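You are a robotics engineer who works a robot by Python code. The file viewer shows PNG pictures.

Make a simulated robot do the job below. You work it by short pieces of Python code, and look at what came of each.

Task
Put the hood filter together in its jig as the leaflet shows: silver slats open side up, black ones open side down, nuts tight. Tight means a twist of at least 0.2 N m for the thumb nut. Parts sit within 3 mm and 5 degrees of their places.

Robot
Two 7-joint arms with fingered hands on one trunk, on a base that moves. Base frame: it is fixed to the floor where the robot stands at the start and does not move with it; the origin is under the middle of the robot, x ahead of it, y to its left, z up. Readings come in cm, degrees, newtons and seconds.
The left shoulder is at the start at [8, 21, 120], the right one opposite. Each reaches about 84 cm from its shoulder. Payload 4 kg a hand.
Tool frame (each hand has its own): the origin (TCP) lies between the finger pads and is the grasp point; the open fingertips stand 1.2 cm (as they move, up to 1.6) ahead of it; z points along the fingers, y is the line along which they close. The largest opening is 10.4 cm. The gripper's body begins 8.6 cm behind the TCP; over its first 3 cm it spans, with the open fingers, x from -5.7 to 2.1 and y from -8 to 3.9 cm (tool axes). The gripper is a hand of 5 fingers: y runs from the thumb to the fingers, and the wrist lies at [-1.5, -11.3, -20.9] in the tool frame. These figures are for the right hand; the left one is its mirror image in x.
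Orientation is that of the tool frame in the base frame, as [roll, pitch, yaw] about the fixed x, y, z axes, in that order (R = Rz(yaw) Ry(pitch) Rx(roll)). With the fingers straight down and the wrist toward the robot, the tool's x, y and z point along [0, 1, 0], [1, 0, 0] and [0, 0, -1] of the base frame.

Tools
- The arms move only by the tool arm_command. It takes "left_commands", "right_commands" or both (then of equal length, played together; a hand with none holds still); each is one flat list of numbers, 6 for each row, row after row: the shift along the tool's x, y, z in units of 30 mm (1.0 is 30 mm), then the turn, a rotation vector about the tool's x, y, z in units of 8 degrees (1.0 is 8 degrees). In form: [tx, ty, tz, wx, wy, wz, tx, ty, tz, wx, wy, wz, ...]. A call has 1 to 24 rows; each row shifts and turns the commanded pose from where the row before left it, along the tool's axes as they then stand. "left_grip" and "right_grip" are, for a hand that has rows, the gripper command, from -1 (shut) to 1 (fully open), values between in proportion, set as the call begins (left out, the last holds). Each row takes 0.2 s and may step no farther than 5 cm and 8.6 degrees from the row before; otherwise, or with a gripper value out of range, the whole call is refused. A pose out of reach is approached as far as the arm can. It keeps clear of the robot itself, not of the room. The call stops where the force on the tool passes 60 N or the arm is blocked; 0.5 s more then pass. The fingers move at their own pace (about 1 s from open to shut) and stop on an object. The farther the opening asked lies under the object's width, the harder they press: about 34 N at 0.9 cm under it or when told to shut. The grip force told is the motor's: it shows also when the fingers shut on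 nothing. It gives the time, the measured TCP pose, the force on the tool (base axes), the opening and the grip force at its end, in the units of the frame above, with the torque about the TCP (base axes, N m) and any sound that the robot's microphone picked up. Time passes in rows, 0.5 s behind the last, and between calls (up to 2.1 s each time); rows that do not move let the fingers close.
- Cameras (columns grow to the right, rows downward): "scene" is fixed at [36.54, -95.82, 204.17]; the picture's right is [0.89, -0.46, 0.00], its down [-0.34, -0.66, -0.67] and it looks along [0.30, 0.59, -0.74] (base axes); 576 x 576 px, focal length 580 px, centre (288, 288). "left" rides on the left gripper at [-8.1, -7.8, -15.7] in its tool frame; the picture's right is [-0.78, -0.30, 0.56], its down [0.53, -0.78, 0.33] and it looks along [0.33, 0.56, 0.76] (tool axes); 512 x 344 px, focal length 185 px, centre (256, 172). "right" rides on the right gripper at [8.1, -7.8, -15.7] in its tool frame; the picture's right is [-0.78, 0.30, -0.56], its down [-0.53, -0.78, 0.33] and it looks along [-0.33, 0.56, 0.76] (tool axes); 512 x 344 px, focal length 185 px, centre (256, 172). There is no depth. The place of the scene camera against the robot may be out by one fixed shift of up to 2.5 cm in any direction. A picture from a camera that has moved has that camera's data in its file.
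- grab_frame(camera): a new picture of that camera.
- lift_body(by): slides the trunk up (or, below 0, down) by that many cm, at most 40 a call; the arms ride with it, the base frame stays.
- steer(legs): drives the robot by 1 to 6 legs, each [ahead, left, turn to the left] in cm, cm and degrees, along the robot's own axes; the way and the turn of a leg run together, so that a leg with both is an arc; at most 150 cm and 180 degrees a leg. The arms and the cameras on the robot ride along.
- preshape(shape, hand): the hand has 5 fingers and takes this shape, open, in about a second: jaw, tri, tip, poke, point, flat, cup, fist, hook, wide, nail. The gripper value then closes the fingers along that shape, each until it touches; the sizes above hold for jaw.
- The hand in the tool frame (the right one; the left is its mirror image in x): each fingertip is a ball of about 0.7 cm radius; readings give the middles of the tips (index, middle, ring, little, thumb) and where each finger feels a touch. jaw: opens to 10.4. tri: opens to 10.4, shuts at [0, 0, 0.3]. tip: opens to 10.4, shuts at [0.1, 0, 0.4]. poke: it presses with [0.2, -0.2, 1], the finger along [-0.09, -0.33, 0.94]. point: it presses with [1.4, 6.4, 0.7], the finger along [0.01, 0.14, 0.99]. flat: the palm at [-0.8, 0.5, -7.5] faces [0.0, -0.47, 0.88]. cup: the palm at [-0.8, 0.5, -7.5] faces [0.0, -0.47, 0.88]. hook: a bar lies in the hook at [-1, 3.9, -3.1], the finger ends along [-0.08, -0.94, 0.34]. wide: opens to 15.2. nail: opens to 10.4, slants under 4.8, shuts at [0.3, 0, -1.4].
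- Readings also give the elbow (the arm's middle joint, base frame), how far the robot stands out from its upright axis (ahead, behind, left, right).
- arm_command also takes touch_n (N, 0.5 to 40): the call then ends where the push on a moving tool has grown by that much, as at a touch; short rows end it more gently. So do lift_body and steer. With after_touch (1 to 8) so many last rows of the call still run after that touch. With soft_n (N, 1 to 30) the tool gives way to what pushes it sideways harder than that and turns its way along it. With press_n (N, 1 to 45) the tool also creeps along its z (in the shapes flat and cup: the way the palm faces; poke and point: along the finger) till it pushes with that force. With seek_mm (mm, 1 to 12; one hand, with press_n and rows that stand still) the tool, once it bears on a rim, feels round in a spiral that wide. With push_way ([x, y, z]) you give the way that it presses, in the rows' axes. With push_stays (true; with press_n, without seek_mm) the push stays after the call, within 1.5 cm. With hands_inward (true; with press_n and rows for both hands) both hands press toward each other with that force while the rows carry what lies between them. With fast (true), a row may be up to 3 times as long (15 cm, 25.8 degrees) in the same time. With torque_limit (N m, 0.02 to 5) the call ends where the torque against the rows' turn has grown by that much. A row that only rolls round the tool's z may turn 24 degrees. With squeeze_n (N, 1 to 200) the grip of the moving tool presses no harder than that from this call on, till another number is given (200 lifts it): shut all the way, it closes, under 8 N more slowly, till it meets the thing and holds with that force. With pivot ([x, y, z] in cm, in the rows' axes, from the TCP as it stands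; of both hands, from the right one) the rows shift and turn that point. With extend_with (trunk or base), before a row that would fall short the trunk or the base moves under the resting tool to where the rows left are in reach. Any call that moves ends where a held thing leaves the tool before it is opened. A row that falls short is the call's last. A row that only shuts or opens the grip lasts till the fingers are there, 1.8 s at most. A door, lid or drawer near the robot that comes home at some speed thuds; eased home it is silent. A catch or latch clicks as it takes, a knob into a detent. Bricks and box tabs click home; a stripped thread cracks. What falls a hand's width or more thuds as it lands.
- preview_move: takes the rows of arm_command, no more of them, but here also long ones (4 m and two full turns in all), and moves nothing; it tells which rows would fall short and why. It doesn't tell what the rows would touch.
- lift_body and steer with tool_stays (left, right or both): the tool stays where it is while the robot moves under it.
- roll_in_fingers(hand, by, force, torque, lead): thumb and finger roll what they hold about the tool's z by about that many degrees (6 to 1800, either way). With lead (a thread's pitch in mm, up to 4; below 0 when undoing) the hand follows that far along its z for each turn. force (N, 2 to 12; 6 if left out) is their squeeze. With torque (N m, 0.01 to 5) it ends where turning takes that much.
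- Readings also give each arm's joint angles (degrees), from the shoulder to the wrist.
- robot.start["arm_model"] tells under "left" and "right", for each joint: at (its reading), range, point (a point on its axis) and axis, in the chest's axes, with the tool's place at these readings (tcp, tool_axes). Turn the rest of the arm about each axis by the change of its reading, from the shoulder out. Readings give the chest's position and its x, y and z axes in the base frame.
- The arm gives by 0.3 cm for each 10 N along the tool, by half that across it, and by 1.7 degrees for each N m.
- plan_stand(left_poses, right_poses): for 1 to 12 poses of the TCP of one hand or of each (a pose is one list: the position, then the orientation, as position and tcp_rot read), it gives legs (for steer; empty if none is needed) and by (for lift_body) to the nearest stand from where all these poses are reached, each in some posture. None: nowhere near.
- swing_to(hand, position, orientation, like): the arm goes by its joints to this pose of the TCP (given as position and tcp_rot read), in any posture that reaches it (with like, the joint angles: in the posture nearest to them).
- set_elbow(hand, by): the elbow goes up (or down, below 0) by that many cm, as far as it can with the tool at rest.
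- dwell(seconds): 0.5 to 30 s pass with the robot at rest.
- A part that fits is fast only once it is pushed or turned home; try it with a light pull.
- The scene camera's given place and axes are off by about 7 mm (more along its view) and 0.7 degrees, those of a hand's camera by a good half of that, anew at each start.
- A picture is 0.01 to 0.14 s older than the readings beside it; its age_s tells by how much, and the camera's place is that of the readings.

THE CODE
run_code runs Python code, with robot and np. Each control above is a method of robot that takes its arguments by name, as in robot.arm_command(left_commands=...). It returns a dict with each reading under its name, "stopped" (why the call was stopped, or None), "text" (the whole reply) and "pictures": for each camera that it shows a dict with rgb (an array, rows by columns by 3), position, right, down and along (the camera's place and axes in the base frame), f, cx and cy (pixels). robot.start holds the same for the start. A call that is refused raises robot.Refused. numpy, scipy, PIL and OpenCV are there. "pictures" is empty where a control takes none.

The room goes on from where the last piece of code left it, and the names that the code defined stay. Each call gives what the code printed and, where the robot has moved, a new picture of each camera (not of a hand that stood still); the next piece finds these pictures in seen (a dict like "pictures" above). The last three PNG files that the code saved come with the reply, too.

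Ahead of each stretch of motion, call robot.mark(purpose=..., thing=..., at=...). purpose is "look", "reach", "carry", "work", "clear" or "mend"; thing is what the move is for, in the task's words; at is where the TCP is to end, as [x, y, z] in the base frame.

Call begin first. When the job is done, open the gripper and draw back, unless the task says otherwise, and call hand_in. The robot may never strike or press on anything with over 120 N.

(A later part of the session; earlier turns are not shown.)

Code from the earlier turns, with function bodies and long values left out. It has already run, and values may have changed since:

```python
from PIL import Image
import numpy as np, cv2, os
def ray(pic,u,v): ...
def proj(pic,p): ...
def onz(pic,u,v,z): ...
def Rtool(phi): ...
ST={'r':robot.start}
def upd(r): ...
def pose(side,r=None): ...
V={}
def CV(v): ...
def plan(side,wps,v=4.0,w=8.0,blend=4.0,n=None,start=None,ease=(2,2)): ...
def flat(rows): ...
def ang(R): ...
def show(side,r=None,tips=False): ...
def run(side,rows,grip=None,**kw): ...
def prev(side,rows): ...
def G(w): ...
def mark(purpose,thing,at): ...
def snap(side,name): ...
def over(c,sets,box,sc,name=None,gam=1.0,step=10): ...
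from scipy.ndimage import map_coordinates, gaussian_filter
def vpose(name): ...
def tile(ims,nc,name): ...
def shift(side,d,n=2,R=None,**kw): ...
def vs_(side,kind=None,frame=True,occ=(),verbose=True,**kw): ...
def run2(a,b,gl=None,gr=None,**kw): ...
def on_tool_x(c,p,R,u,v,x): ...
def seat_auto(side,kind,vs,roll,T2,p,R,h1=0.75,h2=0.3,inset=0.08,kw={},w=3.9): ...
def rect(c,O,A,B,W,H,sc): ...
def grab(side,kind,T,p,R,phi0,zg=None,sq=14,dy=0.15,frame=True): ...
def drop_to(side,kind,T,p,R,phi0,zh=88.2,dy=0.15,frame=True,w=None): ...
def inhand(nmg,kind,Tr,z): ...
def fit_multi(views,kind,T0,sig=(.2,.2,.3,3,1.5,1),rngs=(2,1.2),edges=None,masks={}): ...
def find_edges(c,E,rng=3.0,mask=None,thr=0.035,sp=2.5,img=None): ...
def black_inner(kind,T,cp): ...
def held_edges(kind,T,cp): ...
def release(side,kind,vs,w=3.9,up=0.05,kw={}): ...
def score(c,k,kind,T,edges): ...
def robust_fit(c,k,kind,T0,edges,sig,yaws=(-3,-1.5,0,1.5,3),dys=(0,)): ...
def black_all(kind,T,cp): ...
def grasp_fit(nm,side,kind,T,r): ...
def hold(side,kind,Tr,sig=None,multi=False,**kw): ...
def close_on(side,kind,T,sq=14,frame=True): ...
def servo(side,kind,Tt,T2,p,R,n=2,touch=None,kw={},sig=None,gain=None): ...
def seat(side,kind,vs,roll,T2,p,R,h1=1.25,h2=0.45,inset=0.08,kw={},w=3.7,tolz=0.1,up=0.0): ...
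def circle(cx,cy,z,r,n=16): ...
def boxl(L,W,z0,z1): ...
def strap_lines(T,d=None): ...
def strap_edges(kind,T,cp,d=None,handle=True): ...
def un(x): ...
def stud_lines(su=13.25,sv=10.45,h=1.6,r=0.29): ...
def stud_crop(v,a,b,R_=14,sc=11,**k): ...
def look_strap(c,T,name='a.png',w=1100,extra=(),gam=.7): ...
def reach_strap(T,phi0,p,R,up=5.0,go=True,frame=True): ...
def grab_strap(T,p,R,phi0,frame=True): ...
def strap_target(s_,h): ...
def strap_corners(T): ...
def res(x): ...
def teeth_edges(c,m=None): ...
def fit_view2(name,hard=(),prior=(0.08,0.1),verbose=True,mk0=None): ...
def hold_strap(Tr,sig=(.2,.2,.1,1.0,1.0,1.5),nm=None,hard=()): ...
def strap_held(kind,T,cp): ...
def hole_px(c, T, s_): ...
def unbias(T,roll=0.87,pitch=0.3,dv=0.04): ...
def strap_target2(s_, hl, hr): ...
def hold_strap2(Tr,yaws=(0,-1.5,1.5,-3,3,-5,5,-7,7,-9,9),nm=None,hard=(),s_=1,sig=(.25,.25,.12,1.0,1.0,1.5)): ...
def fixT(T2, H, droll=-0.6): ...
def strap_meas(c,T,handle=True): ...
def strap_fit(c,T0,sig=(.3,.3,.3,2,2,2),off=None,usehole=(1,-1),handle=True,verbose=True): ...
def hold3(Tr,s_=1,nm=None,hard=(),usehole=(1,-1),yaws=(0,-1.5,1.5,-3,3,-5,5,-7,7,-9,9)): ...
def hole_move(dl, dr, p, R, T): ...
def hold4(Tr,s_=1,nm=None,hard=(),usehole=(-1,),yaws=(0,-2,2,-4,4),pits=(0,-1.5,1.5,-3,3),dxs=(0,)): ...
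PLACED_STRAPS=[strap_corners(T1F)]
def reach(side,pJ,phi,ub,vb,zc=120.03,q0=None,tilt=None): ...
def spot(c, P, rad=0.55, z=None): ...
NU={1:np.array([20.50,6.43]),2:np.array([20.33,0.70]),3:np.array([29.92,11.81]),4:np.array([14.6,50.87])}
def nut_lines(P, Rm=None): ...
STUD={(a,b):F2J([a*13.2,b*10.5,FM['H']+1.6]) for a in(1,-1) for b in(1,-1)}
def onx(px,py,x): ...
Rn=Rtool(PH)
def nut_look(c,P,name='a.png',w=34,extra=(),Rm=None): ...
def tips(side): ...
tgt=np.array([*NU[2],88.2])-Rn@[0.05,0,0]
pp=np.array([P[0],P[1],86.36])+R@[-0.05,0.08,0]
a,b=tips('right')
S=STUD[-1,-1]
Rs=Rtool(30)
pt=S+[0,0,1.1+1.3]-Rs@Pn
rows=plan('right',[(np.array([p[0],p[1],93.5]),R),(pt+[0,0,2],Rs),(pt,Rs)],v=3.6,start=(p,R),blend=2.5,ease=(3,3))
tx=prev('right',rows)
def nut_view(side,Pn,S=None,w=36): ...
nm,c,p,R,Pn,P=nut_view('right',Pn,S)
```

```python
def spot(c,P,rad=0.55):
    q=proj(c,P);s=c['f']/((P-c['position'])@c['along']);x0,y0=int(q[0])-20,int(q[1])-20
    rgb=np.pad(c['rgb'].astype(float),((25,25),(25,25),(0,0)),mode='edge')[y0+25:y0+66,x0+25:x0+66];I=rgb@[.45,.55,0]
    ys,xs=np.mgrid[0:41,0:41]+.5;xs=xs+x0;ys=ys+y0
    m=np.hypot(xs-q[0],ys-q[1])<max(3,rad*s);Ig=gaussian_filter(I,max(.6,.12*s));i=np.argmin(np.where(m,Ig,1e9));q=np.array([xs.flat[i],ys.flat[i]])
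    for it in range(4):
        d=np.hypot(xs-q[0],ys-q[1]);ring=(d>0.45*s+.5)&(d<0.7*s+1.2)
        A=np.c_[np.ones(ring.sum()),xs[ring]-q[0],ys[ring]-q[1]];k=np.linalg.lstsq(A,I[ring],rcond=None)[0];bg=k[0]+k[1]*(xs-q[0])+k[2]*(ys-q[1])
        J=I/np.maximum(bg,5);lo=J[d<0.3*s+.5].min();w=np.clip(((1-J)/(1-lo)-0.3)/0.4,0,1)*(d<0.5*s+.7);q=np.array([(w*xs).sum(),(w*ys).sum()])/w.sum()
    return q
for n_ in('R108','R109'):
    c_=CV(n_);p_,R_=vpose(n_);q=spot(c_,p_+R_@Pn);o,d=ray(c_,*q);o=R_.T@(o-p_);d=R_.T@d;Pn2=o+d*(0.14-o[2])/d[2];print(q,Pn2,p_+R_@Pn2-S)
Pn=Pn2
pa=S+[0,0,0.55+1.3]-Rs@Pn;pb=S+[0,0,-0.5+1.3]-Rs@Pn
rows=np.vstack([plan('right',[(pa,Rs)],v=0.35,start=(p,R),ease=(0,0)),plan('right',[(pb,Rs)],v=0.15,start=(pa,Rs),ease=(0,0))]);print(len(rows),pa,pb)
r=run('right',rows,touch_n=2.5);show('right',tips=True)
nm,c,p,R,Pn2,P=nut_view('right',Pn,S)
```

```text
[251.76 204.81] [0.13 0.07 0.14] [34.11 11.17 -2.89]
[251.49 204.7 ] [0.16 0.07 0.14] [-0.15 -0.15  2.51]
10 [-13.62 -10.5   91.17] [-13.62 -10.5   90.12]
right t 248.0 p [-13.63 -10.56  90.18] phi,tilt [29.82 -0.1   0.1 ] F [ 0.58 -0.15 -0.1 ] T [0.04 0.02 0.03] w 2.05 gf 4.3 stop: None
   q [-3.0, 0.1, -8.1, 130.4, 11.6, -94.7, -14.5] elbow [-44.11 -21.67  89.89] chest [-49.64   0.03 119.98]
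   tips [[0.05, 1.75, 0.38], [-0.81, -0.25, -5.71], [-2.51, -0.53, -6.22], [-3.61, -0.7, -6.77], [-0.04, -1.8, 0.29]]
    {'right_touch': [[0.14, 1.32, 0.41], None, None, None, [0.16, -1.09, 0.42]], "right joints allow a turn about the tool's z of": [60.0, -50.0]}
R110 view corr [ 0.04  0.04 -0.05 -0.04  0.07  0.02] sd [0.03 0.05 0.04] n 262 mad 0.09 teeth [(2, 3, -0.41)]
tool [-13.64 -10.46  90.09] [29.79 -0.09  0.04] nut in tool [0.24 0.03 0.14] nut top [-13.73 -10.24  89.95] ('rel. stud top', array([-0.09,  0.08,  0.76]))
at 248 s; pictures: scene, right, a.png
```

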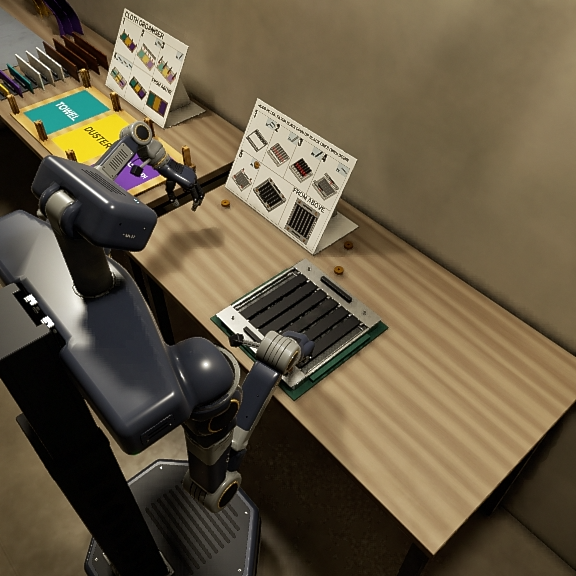

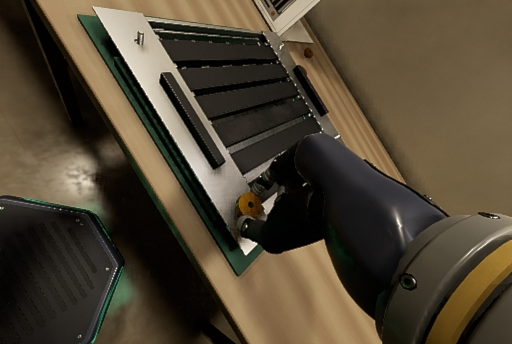

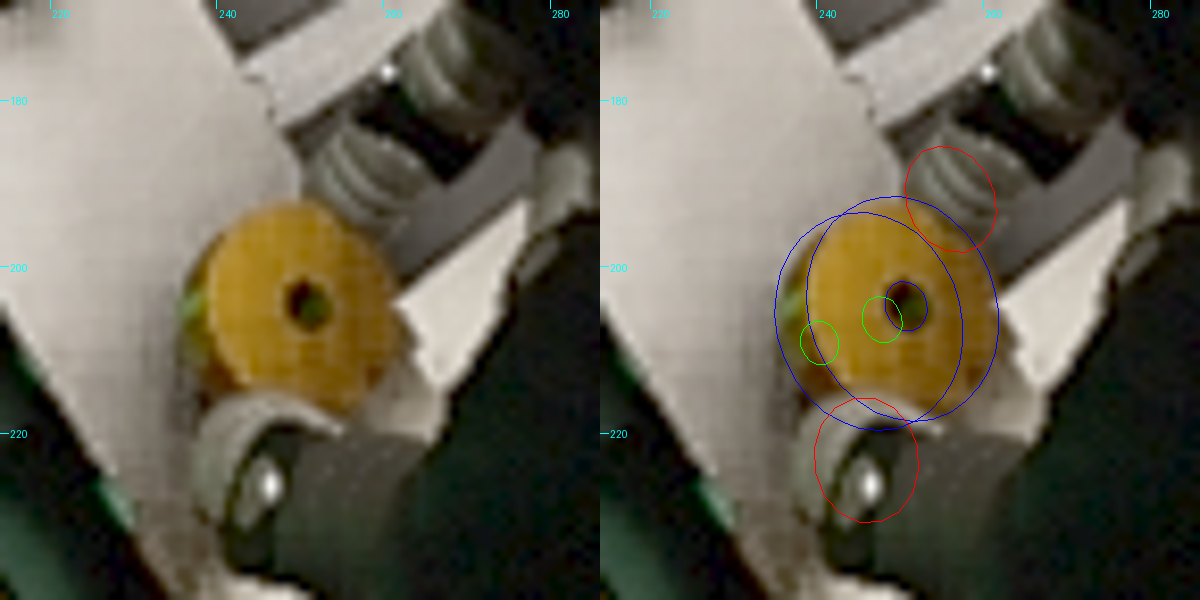

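```python
r=shift('right',[0.02,0,-0.84],n=7,touch_n=2.0);show('right',tips=True)
nm,c,p,R,Pn2,P=nut_view('right',Pn,S)
```

```text
right t 249.4 p [-13.62 -10.39  89.94] phi,tilt [29.82 -0.1   0.1 ] F [ 0.05 -1.77 -0.1 ] T [-0.   -0.01 -0.01] w 1.99 gf 5.4 stop: stopped in row 4 (right hand): the force on the tool changed by as much as was asked; the commanded pose now lies on the row's line, as far along as the tool got
   q [-3.0, -0.1, -8.1, 130.2, 11.6, -94.4, -14.6] elbow [-44.12 -21.71  90.08] chest [-49.66   0.03 119.98]
   tips [[0.05, 1.75, 0.38], [-0.79, -0.31, -5.69], [-2.49, -0.48, -6.41], [-3.74, -0.62, -6.91], [-0.04, -1.8, 0.29]]
    {'right_touch': [[0.14, 1.33, 0.41], None, None, None, [0.16, -1.25, 0.36]], "right joints allow a turn about the tool's z of": [60.0, -50.0], 'stopped in row 4 (right hand)': "the force on the tool changed by as much as was asked; the commanded pose now lies on the row's line, as far along as the tool got"}
R111 view corr [-0.1   0.04  0.    0.    0.07  0.01] sd [0.03 0.05 0.04] n 261 mad 0.08 teeth []
tool [-13.61 -10.45  89.94] [29.78 -0.04  0.07] nut in tool [0.13 0.05 0.14] nut top [-13.63 -10.31  89.8 ] ('rel. stud top', array([0.01, 0.01, 0.62]))
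at 249 s; pictures: scene, a.png
```

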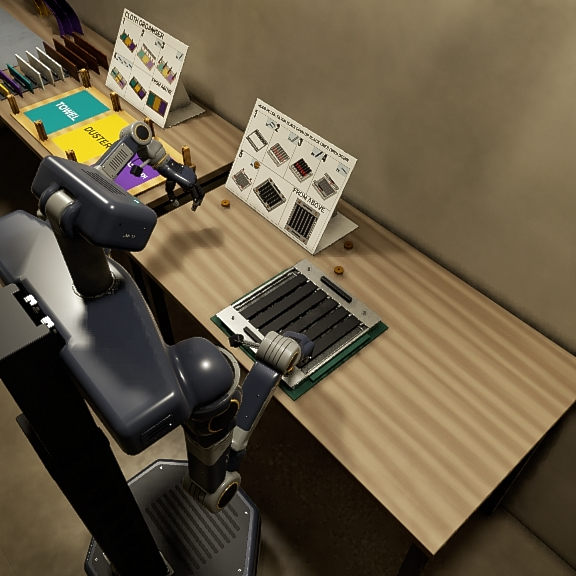

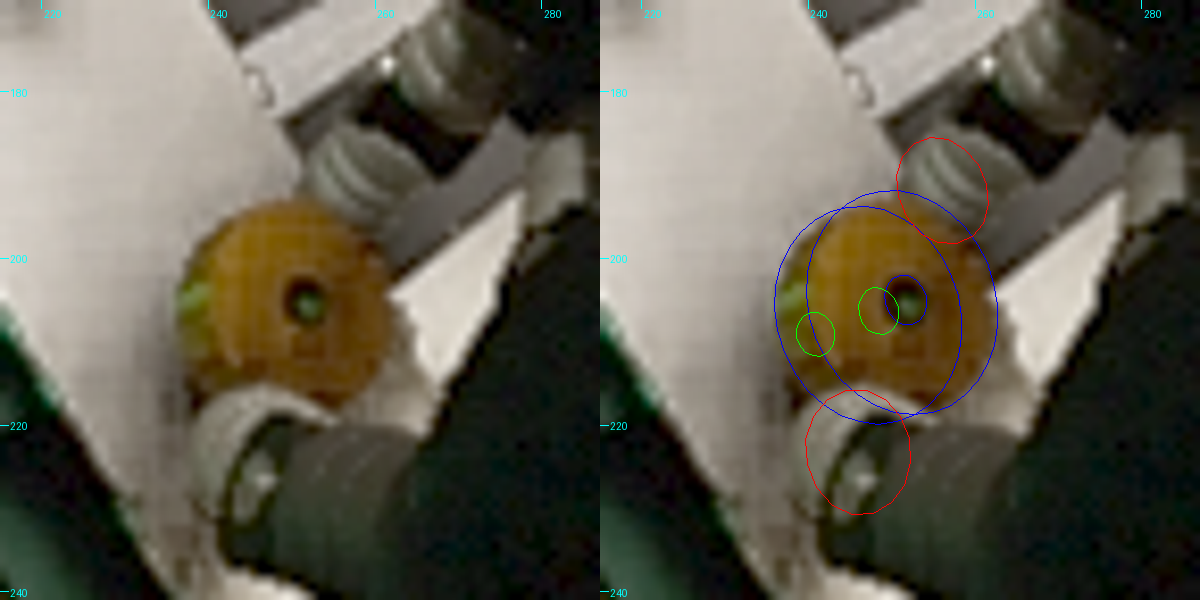

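```python
mark('work','thumb nut',p-[0,0,.6])
z0=P[2]
r=upd(robot.roll_in_fingers(hand='right',by=720,force=6,torque=0.28,lead=1.0));show('right',tips=True)
nm,c,p,R,Pn2,P=nut_view('right',Pn,S)
def nut_height(c,S,z):
    # the hole lies on the stud's axis: its height there
    q=spot(c,np.array([S[0],S[1],z]));o,d=ray(c,*q);t=((S-o)[:2]@d[:2])/(d[:2]@d[:2]);X=o+d*t;return X[2],(X-S)[:2]
print(nut_height(CV('R111'),S,z0),nut_height(c,S,P[2]))
```

```text
right t 285.4 p [-13.56 -10.57  89.66] phi,tilt [29.82 -0.1   0.1 ] F [-0.14  0.66  0.7 ] T [-0.01  0.    0.  ] w 2.92 gf 0.1 stop: None
   q [-3.0, -0.7, -8.2, 130.1, 11.5, -93.7, -14.7] elbow [-44.54 -21.57  89.86] chest [-49.66   0.06 119.98]
   tips [[0.41, 2.23, 0.37], [-0.77, -0.29, -4.91], [-2.5, -0.56, -5.71], [-3.54, -0.69, -6.44], [-0.5, -2.15, 0.25]]
    {'fingers rolled': 718.0, 'strokes': 18}
R112 view corr [-0.06  0.08  0.01  0.02  0.08  0.03] sd [0.03 0.05 0.04] n 264 mad 0.08 teeth [(2, 3, 0.04)]
tool [-13.67 -10.42  89.7 ] [29.8  -0.07  0.11] nut in tool [0.08 0.   0.14] nut top [-13.71 -10.35  89.56] ('rel. stud top', array([-0.07, -0.03,  0.38]))
(np.float64(89.81435040015849), array([0.  , 0.01])) (np.float64(89.48033479521982), array([-0.01, -0.04]))
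at 285 s; pictures: scene, right, a.png
```

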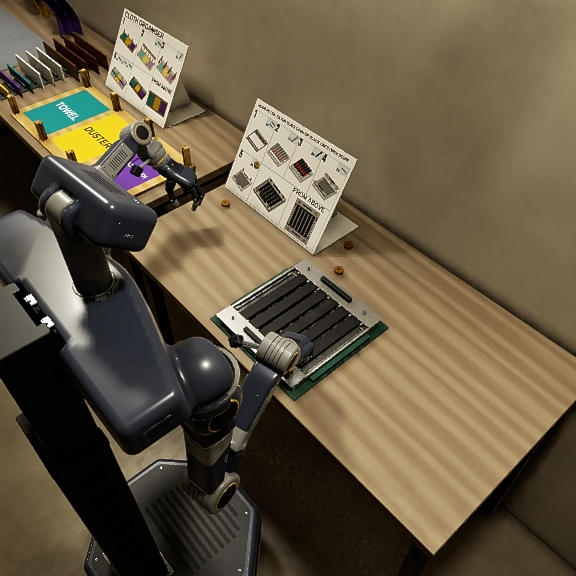

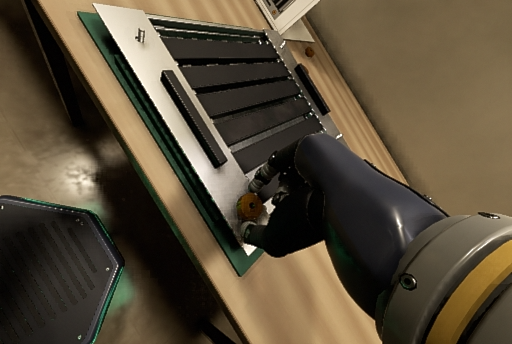

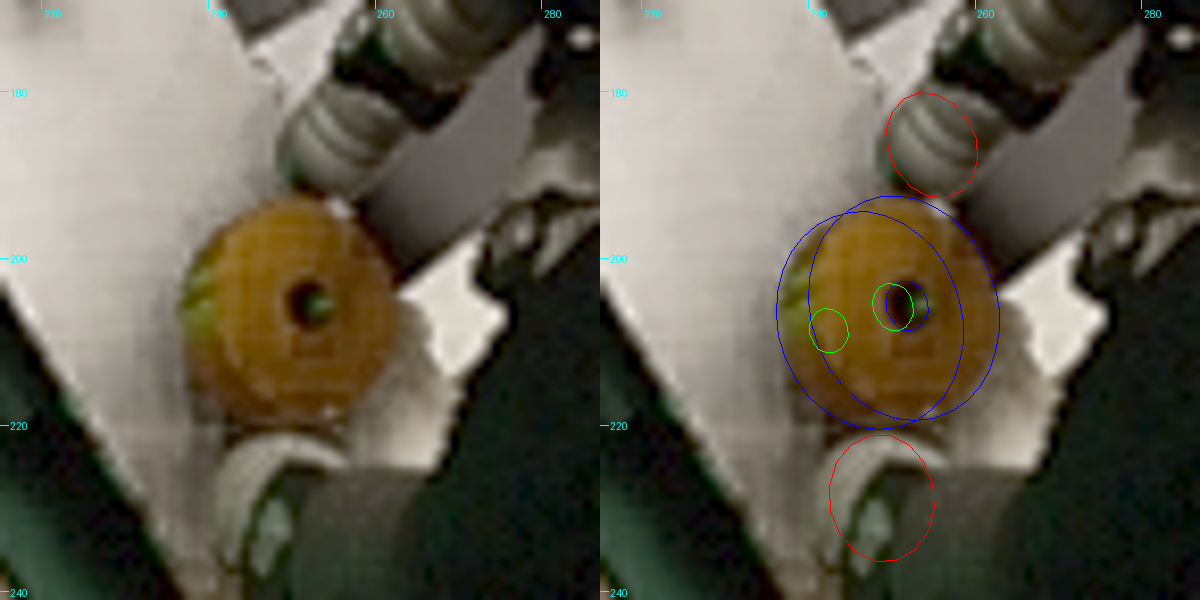

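```python
r=upd(robot.roll_in_fingers(hand='right',by=1500,force=6,torque=0.28,lead=1.0));show('right',tips=True);print(r['text'][-600:])
nm,c,p,R,Pn2,P=nut_view('right',Pn,S);print(nut_height(c,S,P[2]))
```

```text
right t 356.4 p [-14.63  -9.52  89.19] phi,tilt [65.22 -0.4   0.3 ] F [-0.27 -0.24  0.6 ] T [-0.03  0.01  0.04] w 3.41 gf 0.0 stop: it turns too hard, or the strokes slip, at about 0.13 N m
   q [47.6, 10.8, -53.5, 121.5, 41.0, -101.4, -40.6] elbow [-39.83 -25.64  90.45] chest [-49.64   0.04 119.98]
   tips [[0.02, 2.45, 0.45], [-0.92, -0.36, -4.75], [-2.51, -0.74, -5.55], [-3.61, -0.78, -6.14], [0.02, -2.58, 0.29]]
    {'left_mean force': [-0.04, 0.0, 0.13], 'right_mean force': [-0.54, -0.2, 0.95], 'right_touch': [None, None, None, None, [0.11, -2.85, 1.25]], 'fingers rolled': 655.0, 'strokes': 14}
45], [-0.92, -0.36, -4.75], [-2.51, -0.74, -5.55], [-3.61, -0.78, -6.14], [0.02, -2.58, 0.29]]
right_touch: [-, -, -, -, [0.11, -2.85, 1.25]]
right_joint angles: [47.6, 10.8, -53.5, 121.5, 41.0, -101.4, -40.6]
right_elbow: [51.39, -45.76, 90.45]
trunk travel left (down, up): [-57.5, 26.5]
robot x, y, heading: [35.16, -23.79, 14.5]
stands out: [55.0, 27.0, 65.1, 30.5]
chest position: [35.39, -23.4, 119.98]
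chest axes: [[0.9696, 0.2447, -0.0019], [-0.2447, 0.9696, -0.0013], [0.0015, 0.0017, 1.0]]
fingers rolled: 655.0
strokes: 14
stopped: it turns too hard, or the strokes slip, at about 0.13 N m
R113 view corr [-0.01 -0.01  0.02  0.    0.05 -0.02] sd [0.03 0.04 0.04] n 194 mad 0.13 teeth []
tool [-14.8   -9.39  89.31] [65.16 -0.35  0.42] nut in tool [-0.44  0.29  0.14] nut top [-14.27  -9.31  89.16] ('rel. stud top', array([-0.63,  1.01, -0.02]))
(np.float64(90.48475756501871), array([ 0.1 , -0.48]))
at 356 s; pictures: scene, right, a.png
```

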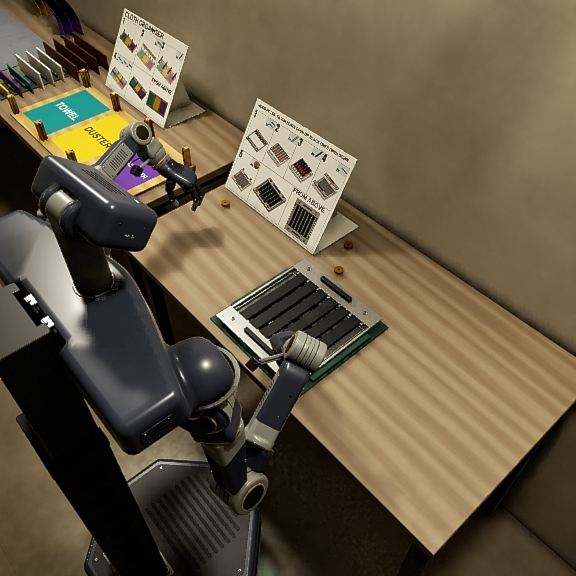

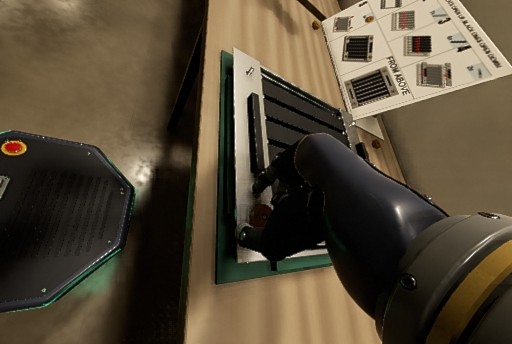

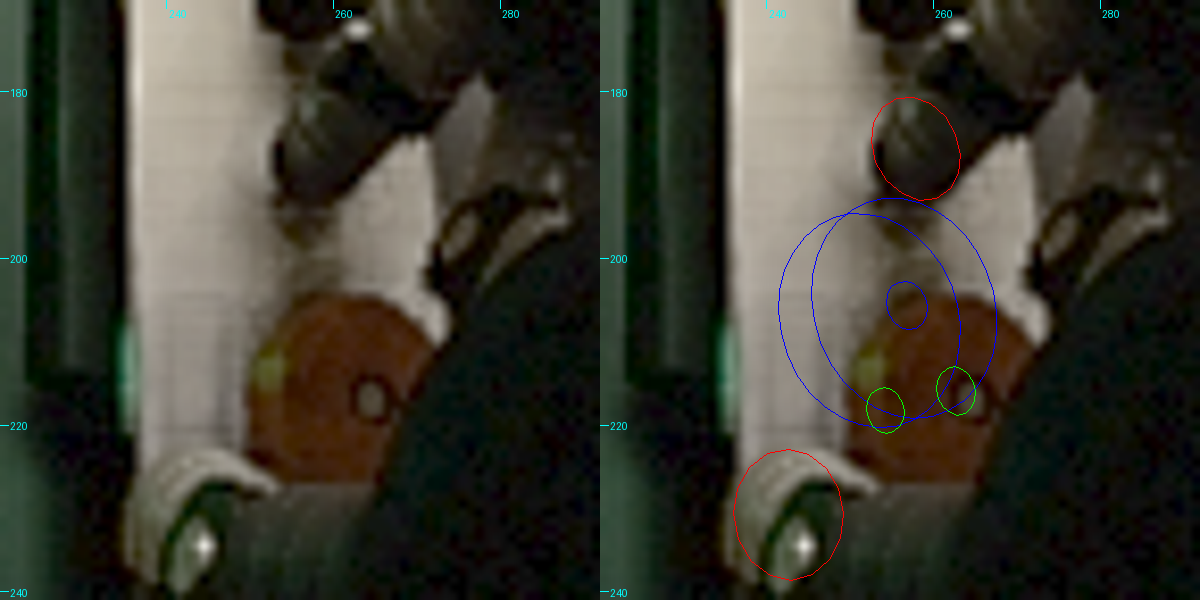

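```python
def height_px(c,S,q):
    o,d=ray(c,*q);t=((S-o)[:2]@d[:2])/(d[:2]@d[:2]);X=o+d*t;return X[2],(X-S)[:2]
print(height_px(c,S,(264.6,216.9)))
snap('scene','S113');cs=CV('S113');snap('left','L113');cl=CV('L113')
ims=[]
for z in(89.2,89.5):
    P=np.array([S[0],S[1],z]);q=proj(c,P).astype(int);b=(q[0]-22,q[1]-22,q[0]+22,q[1]+22);ims.append(over(c,[(nut_lines(P),(0,255,255))],b,12,gam=.4))
ims.append(over(c,[],b,12,gam=.4));tile(ims,3,'a.png')
over(c,[(strap_lines((strap_target(-1,0.15))),(255,0,0)),(strap_lines((strap_target(1,0.15))),(255,0,0))],(200,30,380,300),4,'b.png',gam=.7,step=20)
print(proj(cl,S));Image.fromarray(cl['rgb']).resize((1024,688)).save('c.png')
```

```text
(np.float64(89.44289245272867), array([ 0.03, -0.14]))
[ 447.02 -141.94]
at 356 s; pictures: a.png, b.png, c.png
```

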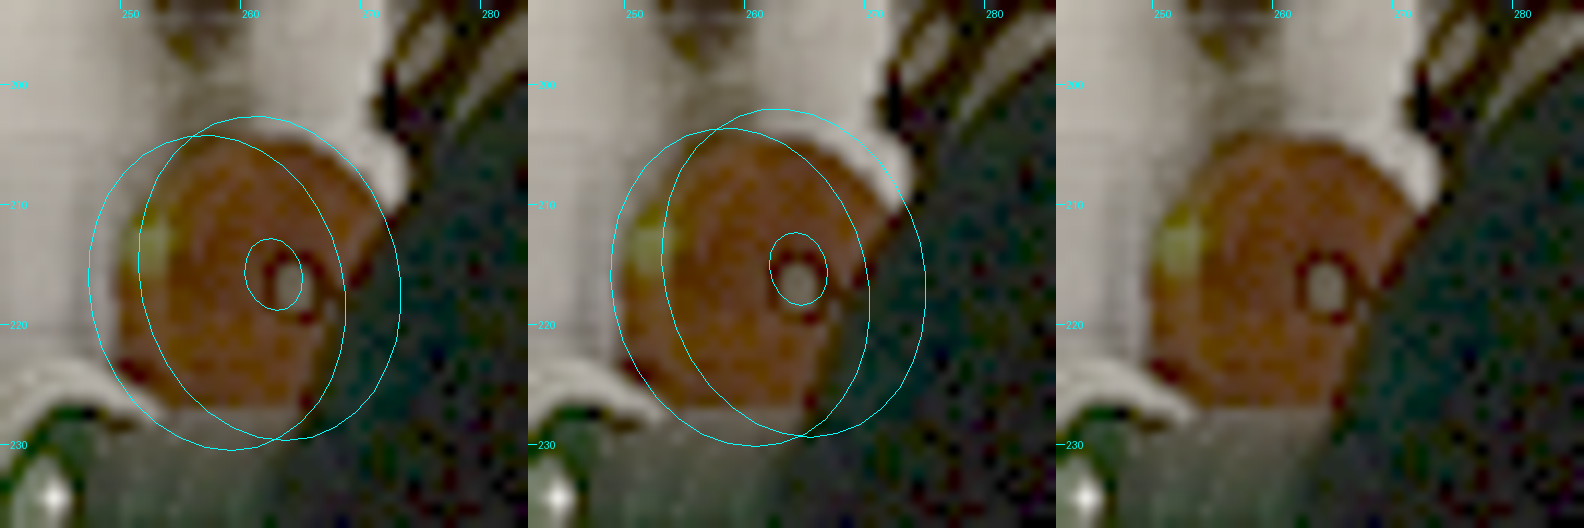

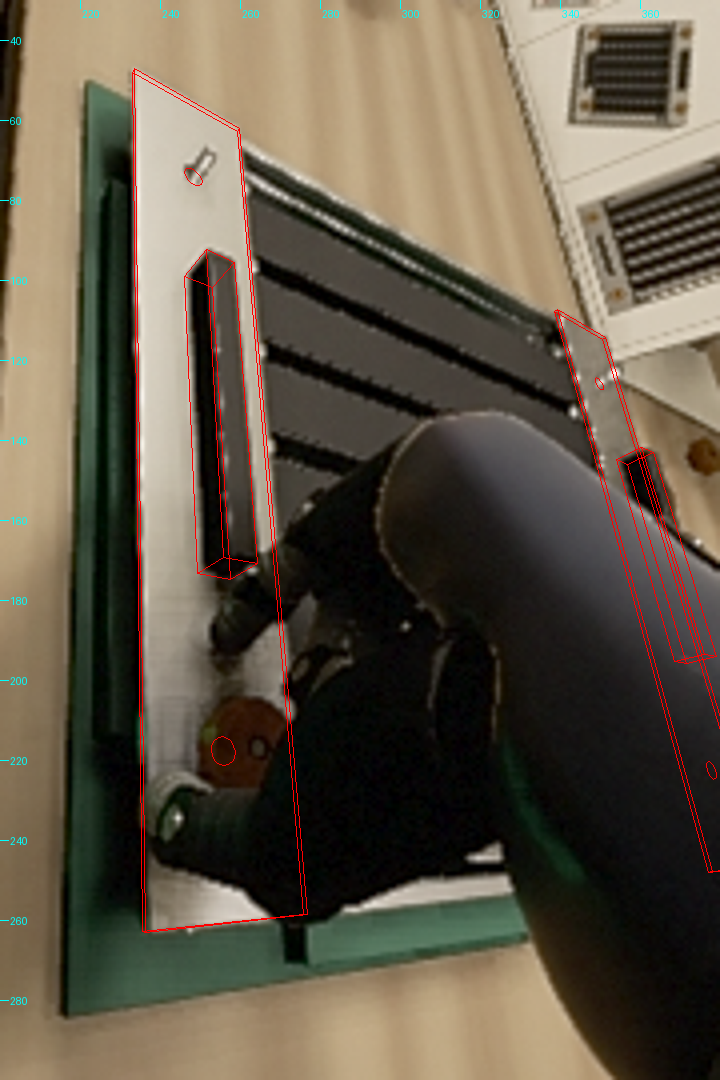

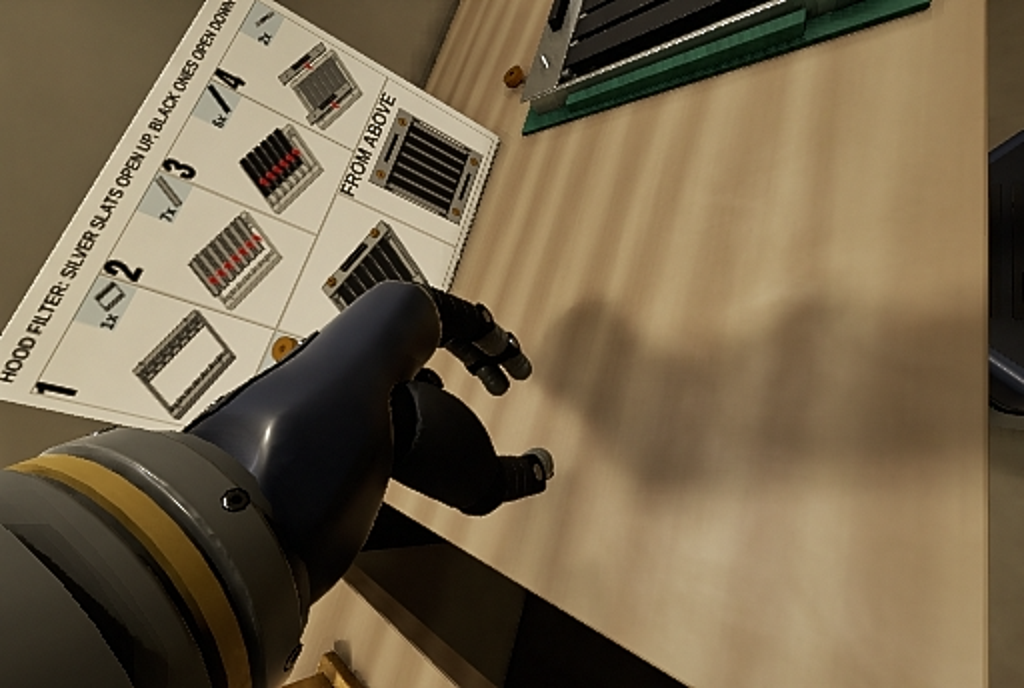

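```python
Pt=onz(c,264.6,216.9,89.33);print('nut',Pt,'stud',S)
Pc=(Pt+S)/2;Pc[2]=89.43;Rw=Rtool(65)
pt=Pc-Rw@[0.03,-0.03,0]
mark('mend','thumb nut',pt)
rows=plan('right',[(p+[0,0,.2],R),(pt,Rw)],v=0.6,start=(p,R),blend=.2,ease=(1,2));print(len(rows))
r=run('right',rows);show('right',tips=True)
nm,c,p,R,Pn2,P=nut_view('right',R.T@(np.array([*Pt[:2],89.33])-pt),S)
```

```text
nut [-13.53 -10.44  89.33] stud [-13.64 -10.32  89.18]
5
right t 357.7 p [-13.37 -10.42  89.32] phi,tilt [65.12 -0.2  -0.  ] F [-0.47  1.36 -0.3 ] T [-0.02  0.04  0.  ] w 3.46 gf 0.1 stop: None
   q [47.1, 14.0, -52.2, 119.3, 43.3, -100.9, -40.5] elbow [-38.98 -26.64  90.57] chest [-49.62   0.03 119.98]
   tips [[0.02, 2.45, 0.45], [-0.92, -0.36, -4.75], [-2.51, -0.74, -5.55], [-3.61, -0.78, -6.14], [0.01, -2.49, 0.33]]
    {"right joints allow a turn about the tool's z of": [90.0, -190.0]}
R114 view corr [-0.04  0.02  0.02  0.03  0.07  0.01] sd [0.03 0.04 0.05] n 185 mad 0.16 teeth []
tool [-13.51 -10.36  89.38] [65.17 -0.22 -0.06] nut in tool [-0.7  -0.05  0.1 ] nut top [-12.9  -10.69  89.28] ('rel. stud top', array([ 0.74, -0.38,  0.1 ]))
at 358 s; pictures: scene, right, a.png
```

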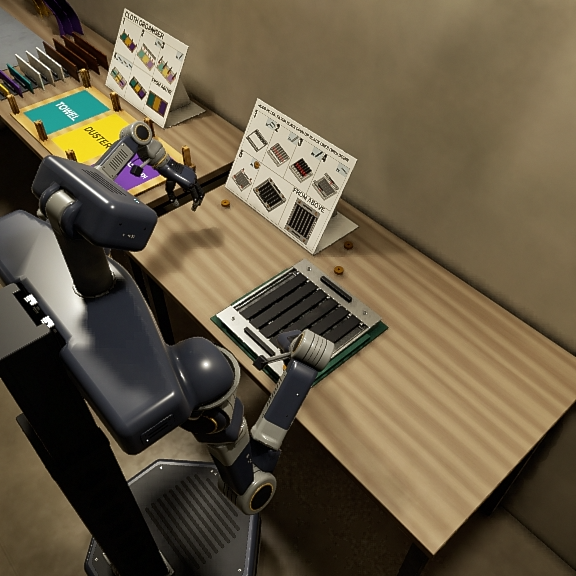

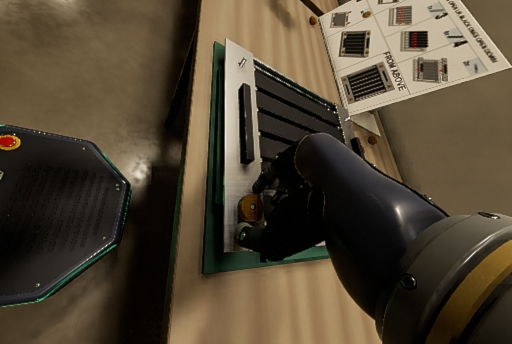

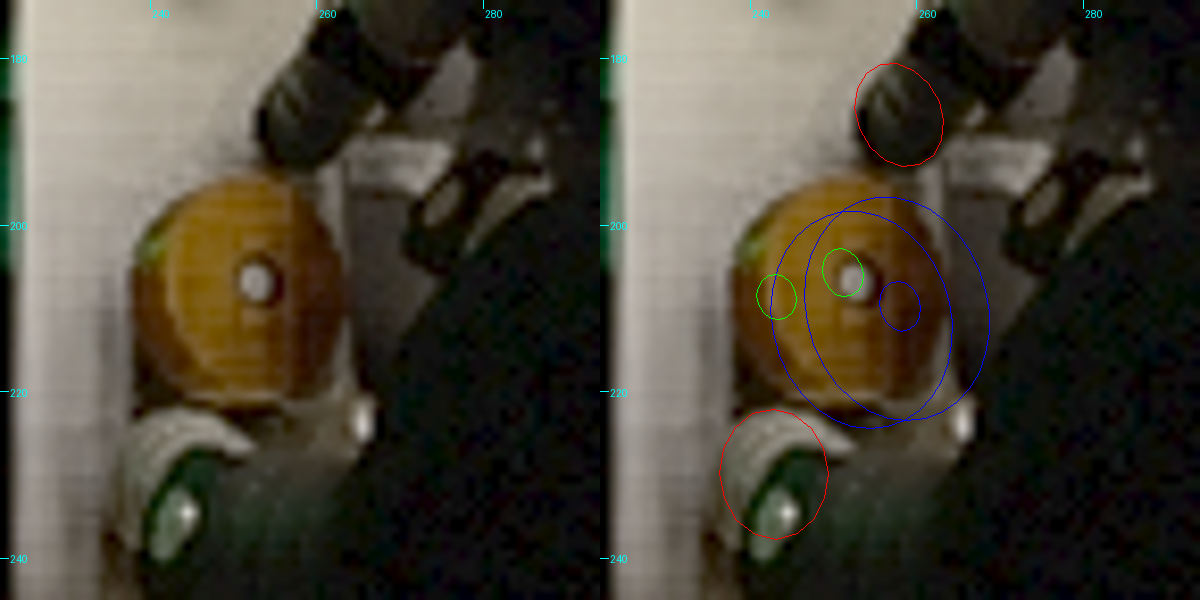

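```python
def in_tool(c,p,R,q,z):
    o,d=ray(c,*q);o=R.T@(o-p);d=R.T@d;return o+d*(z-o[2])/d[2]
print(in_tool(c,p,R,(252.9,206.8),0.1),height_px(c,S,(252.9,206.8)))
mark('work','thumb nut',p)
d=R@[0,-0.1,0]
r=run('right',np.vstack([list(R.T@d/3)+[0,0,0],np.zeros((5,6))]),grip=-1,squeeze_n=25);show('right',tips=True)
```

```text
[-0.04 -0.07  0.1 ] (np.float64(89.41033469975937), array([ 0.05, -0.15]))
right t 359.4 p [-13.54 -10.62  89.34] phi,tilt [65.02 -0.3  -0.2 ] F [0.44 0.5  0.5 ] T [ 0.05 -0.03 -0.05] w 1.69 gf 25.1 stop: None
   q [47.5, 13.6, -52.1, 119.6, 43.2, -101.1, -40.9] elbow [-39.48 -26.54  90.92] chest [-49.6    0.05 119.98]
   tips [[-0.07, 1.72, 0.41], [-0.81, -0.31, -5.49], [-2.55, -0.69, -6.22], [-3.57, -0.78, -6.77], [0.1, -1.71, 0.32]]
    {'left_mean force': [0.08, 0.15, 0.35], 'right_mean force': [0.54, 0.64, 0.24], 'right_touch': [[0.11, 1.33, 0.35], None, None, None, [0.1, -1.33, 0.28]], "right joints allow a turn about the tool's z of": [90.0, -190.0]}
at 359 s; pictures: scene, right
```

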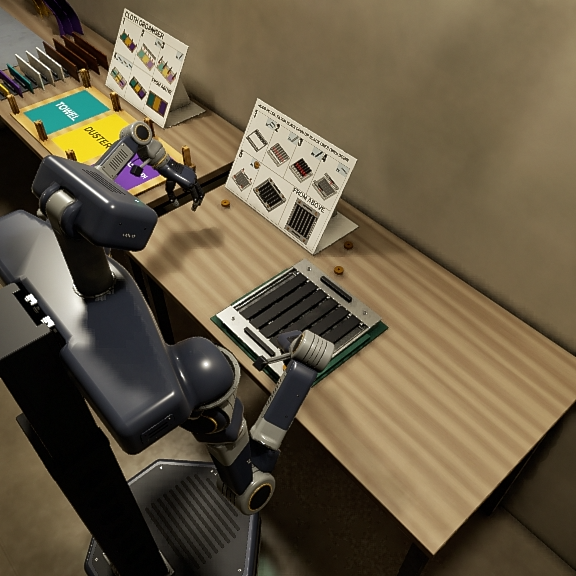

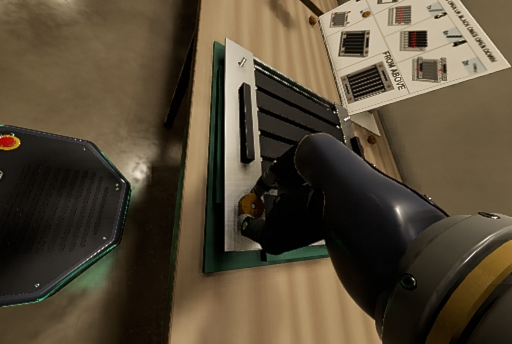

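```python
rows=np.tile([0,0,0,0,0,3/8],(18,1))
r=run('right',rows,torque_limit=0.28);show('right',tips=True)
snap('right','R115');Image.fromarray(V['R115']['rgb']).crop((215,170,290,245)).resize((750,750),Image.BICUBIC).save('a.png')
```

```text
right t 364.4 p [-13.52 -10.67  89.32] phi,tilt [26.92  0.    0.1 ] F [ 2.39  0.82 -1.  ] T [ 0.04 -0.05  0.32] w 1.69 gf 25.2 stop: stopped in row 14 (right hand): the torque grew by the amount asked; the commanded pose is now the measured one
   q [43.4, -2.9, -54.8, 130.0, 7.7, -92.5, -13.9] elbow [-45.26 -20.58  90.11] chest [-49.61   0.05 119.98]
   tips [[0.09, 1.58, 0.35], [-0.79, -0.11, -5.97], [-2.55, -0.37, -6.6], [-3.73, -0.62, -7.05], [-0.02, -1.73, 0.35]]
    {'right_touch': [[0.12, 1.29, 0.39], None, None, None, [0.09, -1.23, 0.31]], "right joints allow a turn about the tool's z of": [50.0, -230.0], 'stopped in row 14 (right hand)': 'the torque grew by the amount asked; the commanded pose is now the measured one'}
at 364 s; pictures: scene, right, a.png
```

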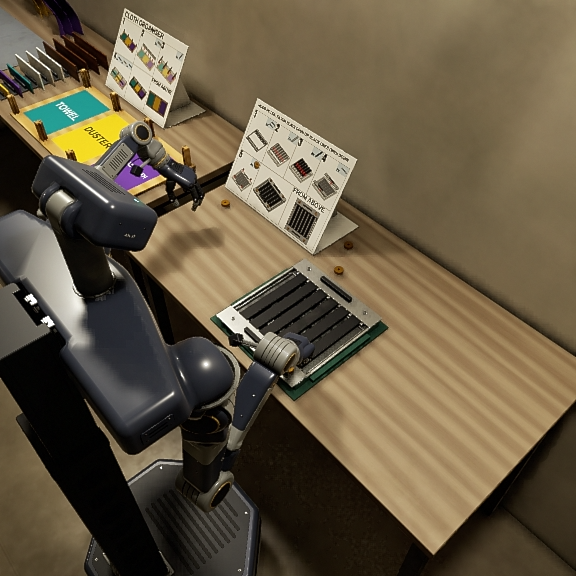

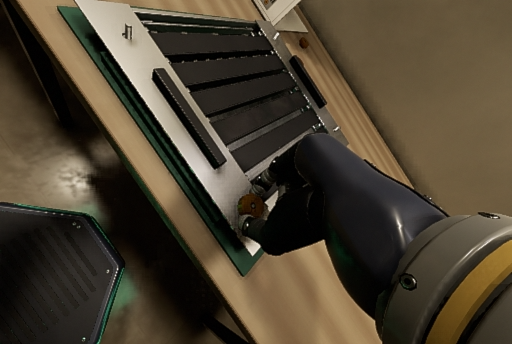

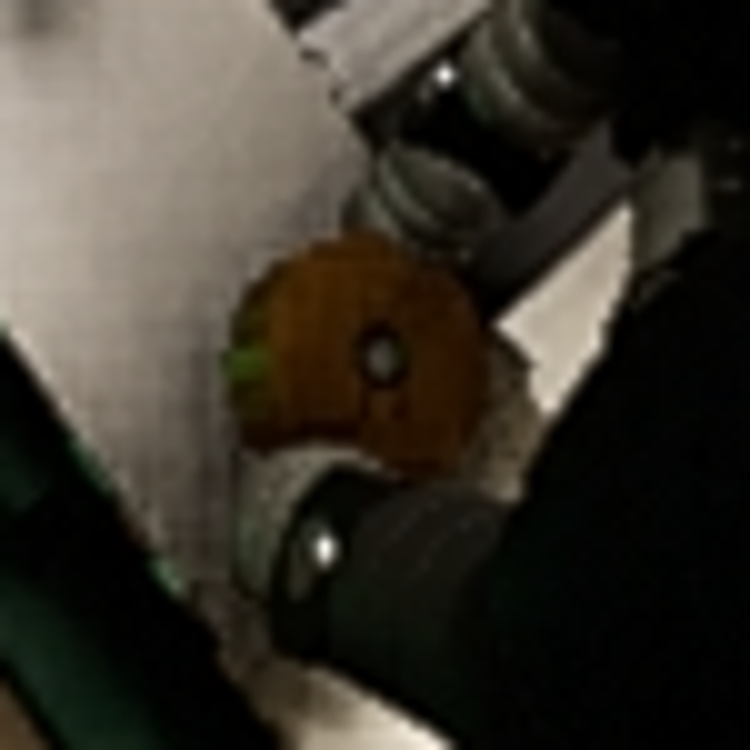

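```python
TORQ={'near right':0.32}
snap('scene','S116');cs=CV('S116');q=proj(cs,[*NU[4],86.29]);print(q)
def nutbox(S,top=89.35):
    return np.array([[S[0]+a*1.4,S[1]+b*1.4,z] for a in(-1,1) for b in(-1,1) for z in(87.8,top)])
print(np.array(PLACED_STRAPS[0]).shape)
pr,Rr=pose('right');pl,Rl=pose('left');R4=Rtool(-5)
h4=np.array([*NU[4],88.2])
wl=[(h4+[-1.5,0,5.5],R4),(h4+[0,0,2.4],R4),(h4,R4)];wr=[(pr+[0,0,6.5],Rr),(np.array([6,-8,96.]),Rtool(10))]
a=plan('left',wl,v=2.2,blend=1.5,ease=(2,3));b=plan('right',wr,v=3,blend=3,ease=(3,2));n=max(len(a),len(b)+2)
a=plan('left',wl,v=2.2,blend=1.5,ease=(2,3),n=n);b=np.vstack([np.zeros((2,6)),plan('right',wr,v=3,blend=3,ease=(3,2),n=n-2)])
tx=robot.preview_move(left_commands=flat(np.vstack([a,plan('left',[(h4-[0,0,1.9],R4)],start=(h4,R4),n=2)[:2]])),right_commands=flat(np.vstack([b,np.zeros((2,6))])))['text'];print(n,len(a),len(b),tx[:400])
over(cs,[(nut_lines(np.array([*NU[4],86.29])),(0,0,255))],(int(q[0])-15,int(q[1])-15,int(q[0])+15,int(q[1])+15),16,'a.png')
```

```text
[225.58 201.94]
(8, 3)
13 13 13 every row is in reach
left fingertips at the last pose, as now bent (base frame): [[87.3, 41.6, 85.9], [87.0, 43.2, 85.9], [83.5, 44.3, 91.9], [83.2, 45.4, 92.5], [82.0, 41.5, 86.0]]
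right fingertips at the last pose, as now bent (base frame): [[92.7, -16.4, 95.6], [91.4, -17.9, 101.9], [91.9, -19.6, 102.6], [92.2, -20.7, 103.1], [89.7, -17.8, 95.7]]
at 364 s; pictures: scene, a.png
```

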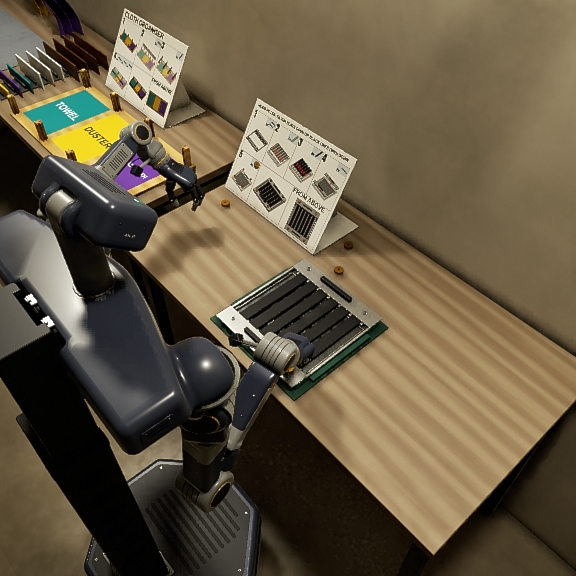

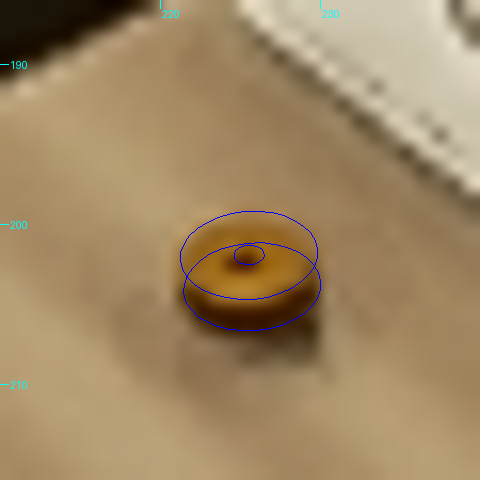

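```python
mark('reach','thumb nut',[*NU[4],86.4])
r=upd(robot.preshape(shape='tip',hand='left'))
r=run2(a,b,gl=G(3.9),gr=G(3.9));show('left',tips=True);show('right')
def nut_on_table(side,k,frame=True):
    nm,c,p,R=vs_(side,frame=False)
    if frame:c=fit_view2(nm,hard=PLACED_STRAPS);p,R=vpose(nm)
    P=onz(c,*spot(c,np.array([*NU[k],86.29])),86.29);print('nut',P,'tool',p,ang(R),'in tool',R.T@(P-p))
    a,b=tips(side);nut_look(c,P,w=45,extra=[(np.concatenate([circle(0,0,0,.7)+p+R@a,circle(0,0,0,.7)+p+R@b]),(255,0,0))]);return nm,c,p,R,P
nm,c,p,R,P=nut_on_table('left',4,frame=False)
snap('scene','S117');cs=CV('S117');S=STUD[-1,-1];q=proj(cs,S).astype(int)
over(cs,[(nut_lines(np.array([S[0],S[1],89.3])),(0,0,255))],(q[0]-20,q[1]-20,q[0]+20,q[1]+20),14,'b.png')
```

```text
left t 368.5 p [14.56 50.87 88.04] phi,tilt [-5.08  0.1  -0.3 ] F [-1.39 -0.98 -0.2 ] T [-0.02  0.01  0.02] w 3.95 gf 0.1 stop: None
   q [51.9, 72.7, -68.9, 32.5, 82.6, -53.8, -33.1] elbow [-25.54  44.1  110.28] chest [-49.55   0.09 120.05]
   tips [[-0.02, 2.66, 0.45], [0.85, -0.33, -4.66], [2.54, -0.72, -5.48], [3.63, -0.83, -6.11], [-0.05, -2.82, 0.31]]
    {"left joints allow a turn about the tool's z of": [20.0, -100.0], "right joints allow a turn about the tool's z of": [50.0, -140.0]}
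right t 368.5 p [ 5.94 -8.04 96.02] phi,tilt [ 9.42 -0.1  -0.1 ] F [ 0.09 -0.44  0.  ] T [-0.01  0.04 -0.01] w 3.83 gf 0.0 stop: None
   q [14.6, 47.3, -43.2, 93.5, 19.1, -92.3, 25.8] elbow [-22.15 -27.99  98.42] chest [-49.55   0.09 120.05]
    {"left joints allow a turn about the tool's z of": [20.0, -100.0], "right joints allow a turn about the tool's z of": [50.0, -140.0]}
nut [14.36 51.11 86.29] tool [14.49 50.93 88.21] [-4.88  0.06 -0.33] in tool [ 0.18 -0.15  1.91]
at 369 s; pictures: scene, right, left, a.png, b.png
```

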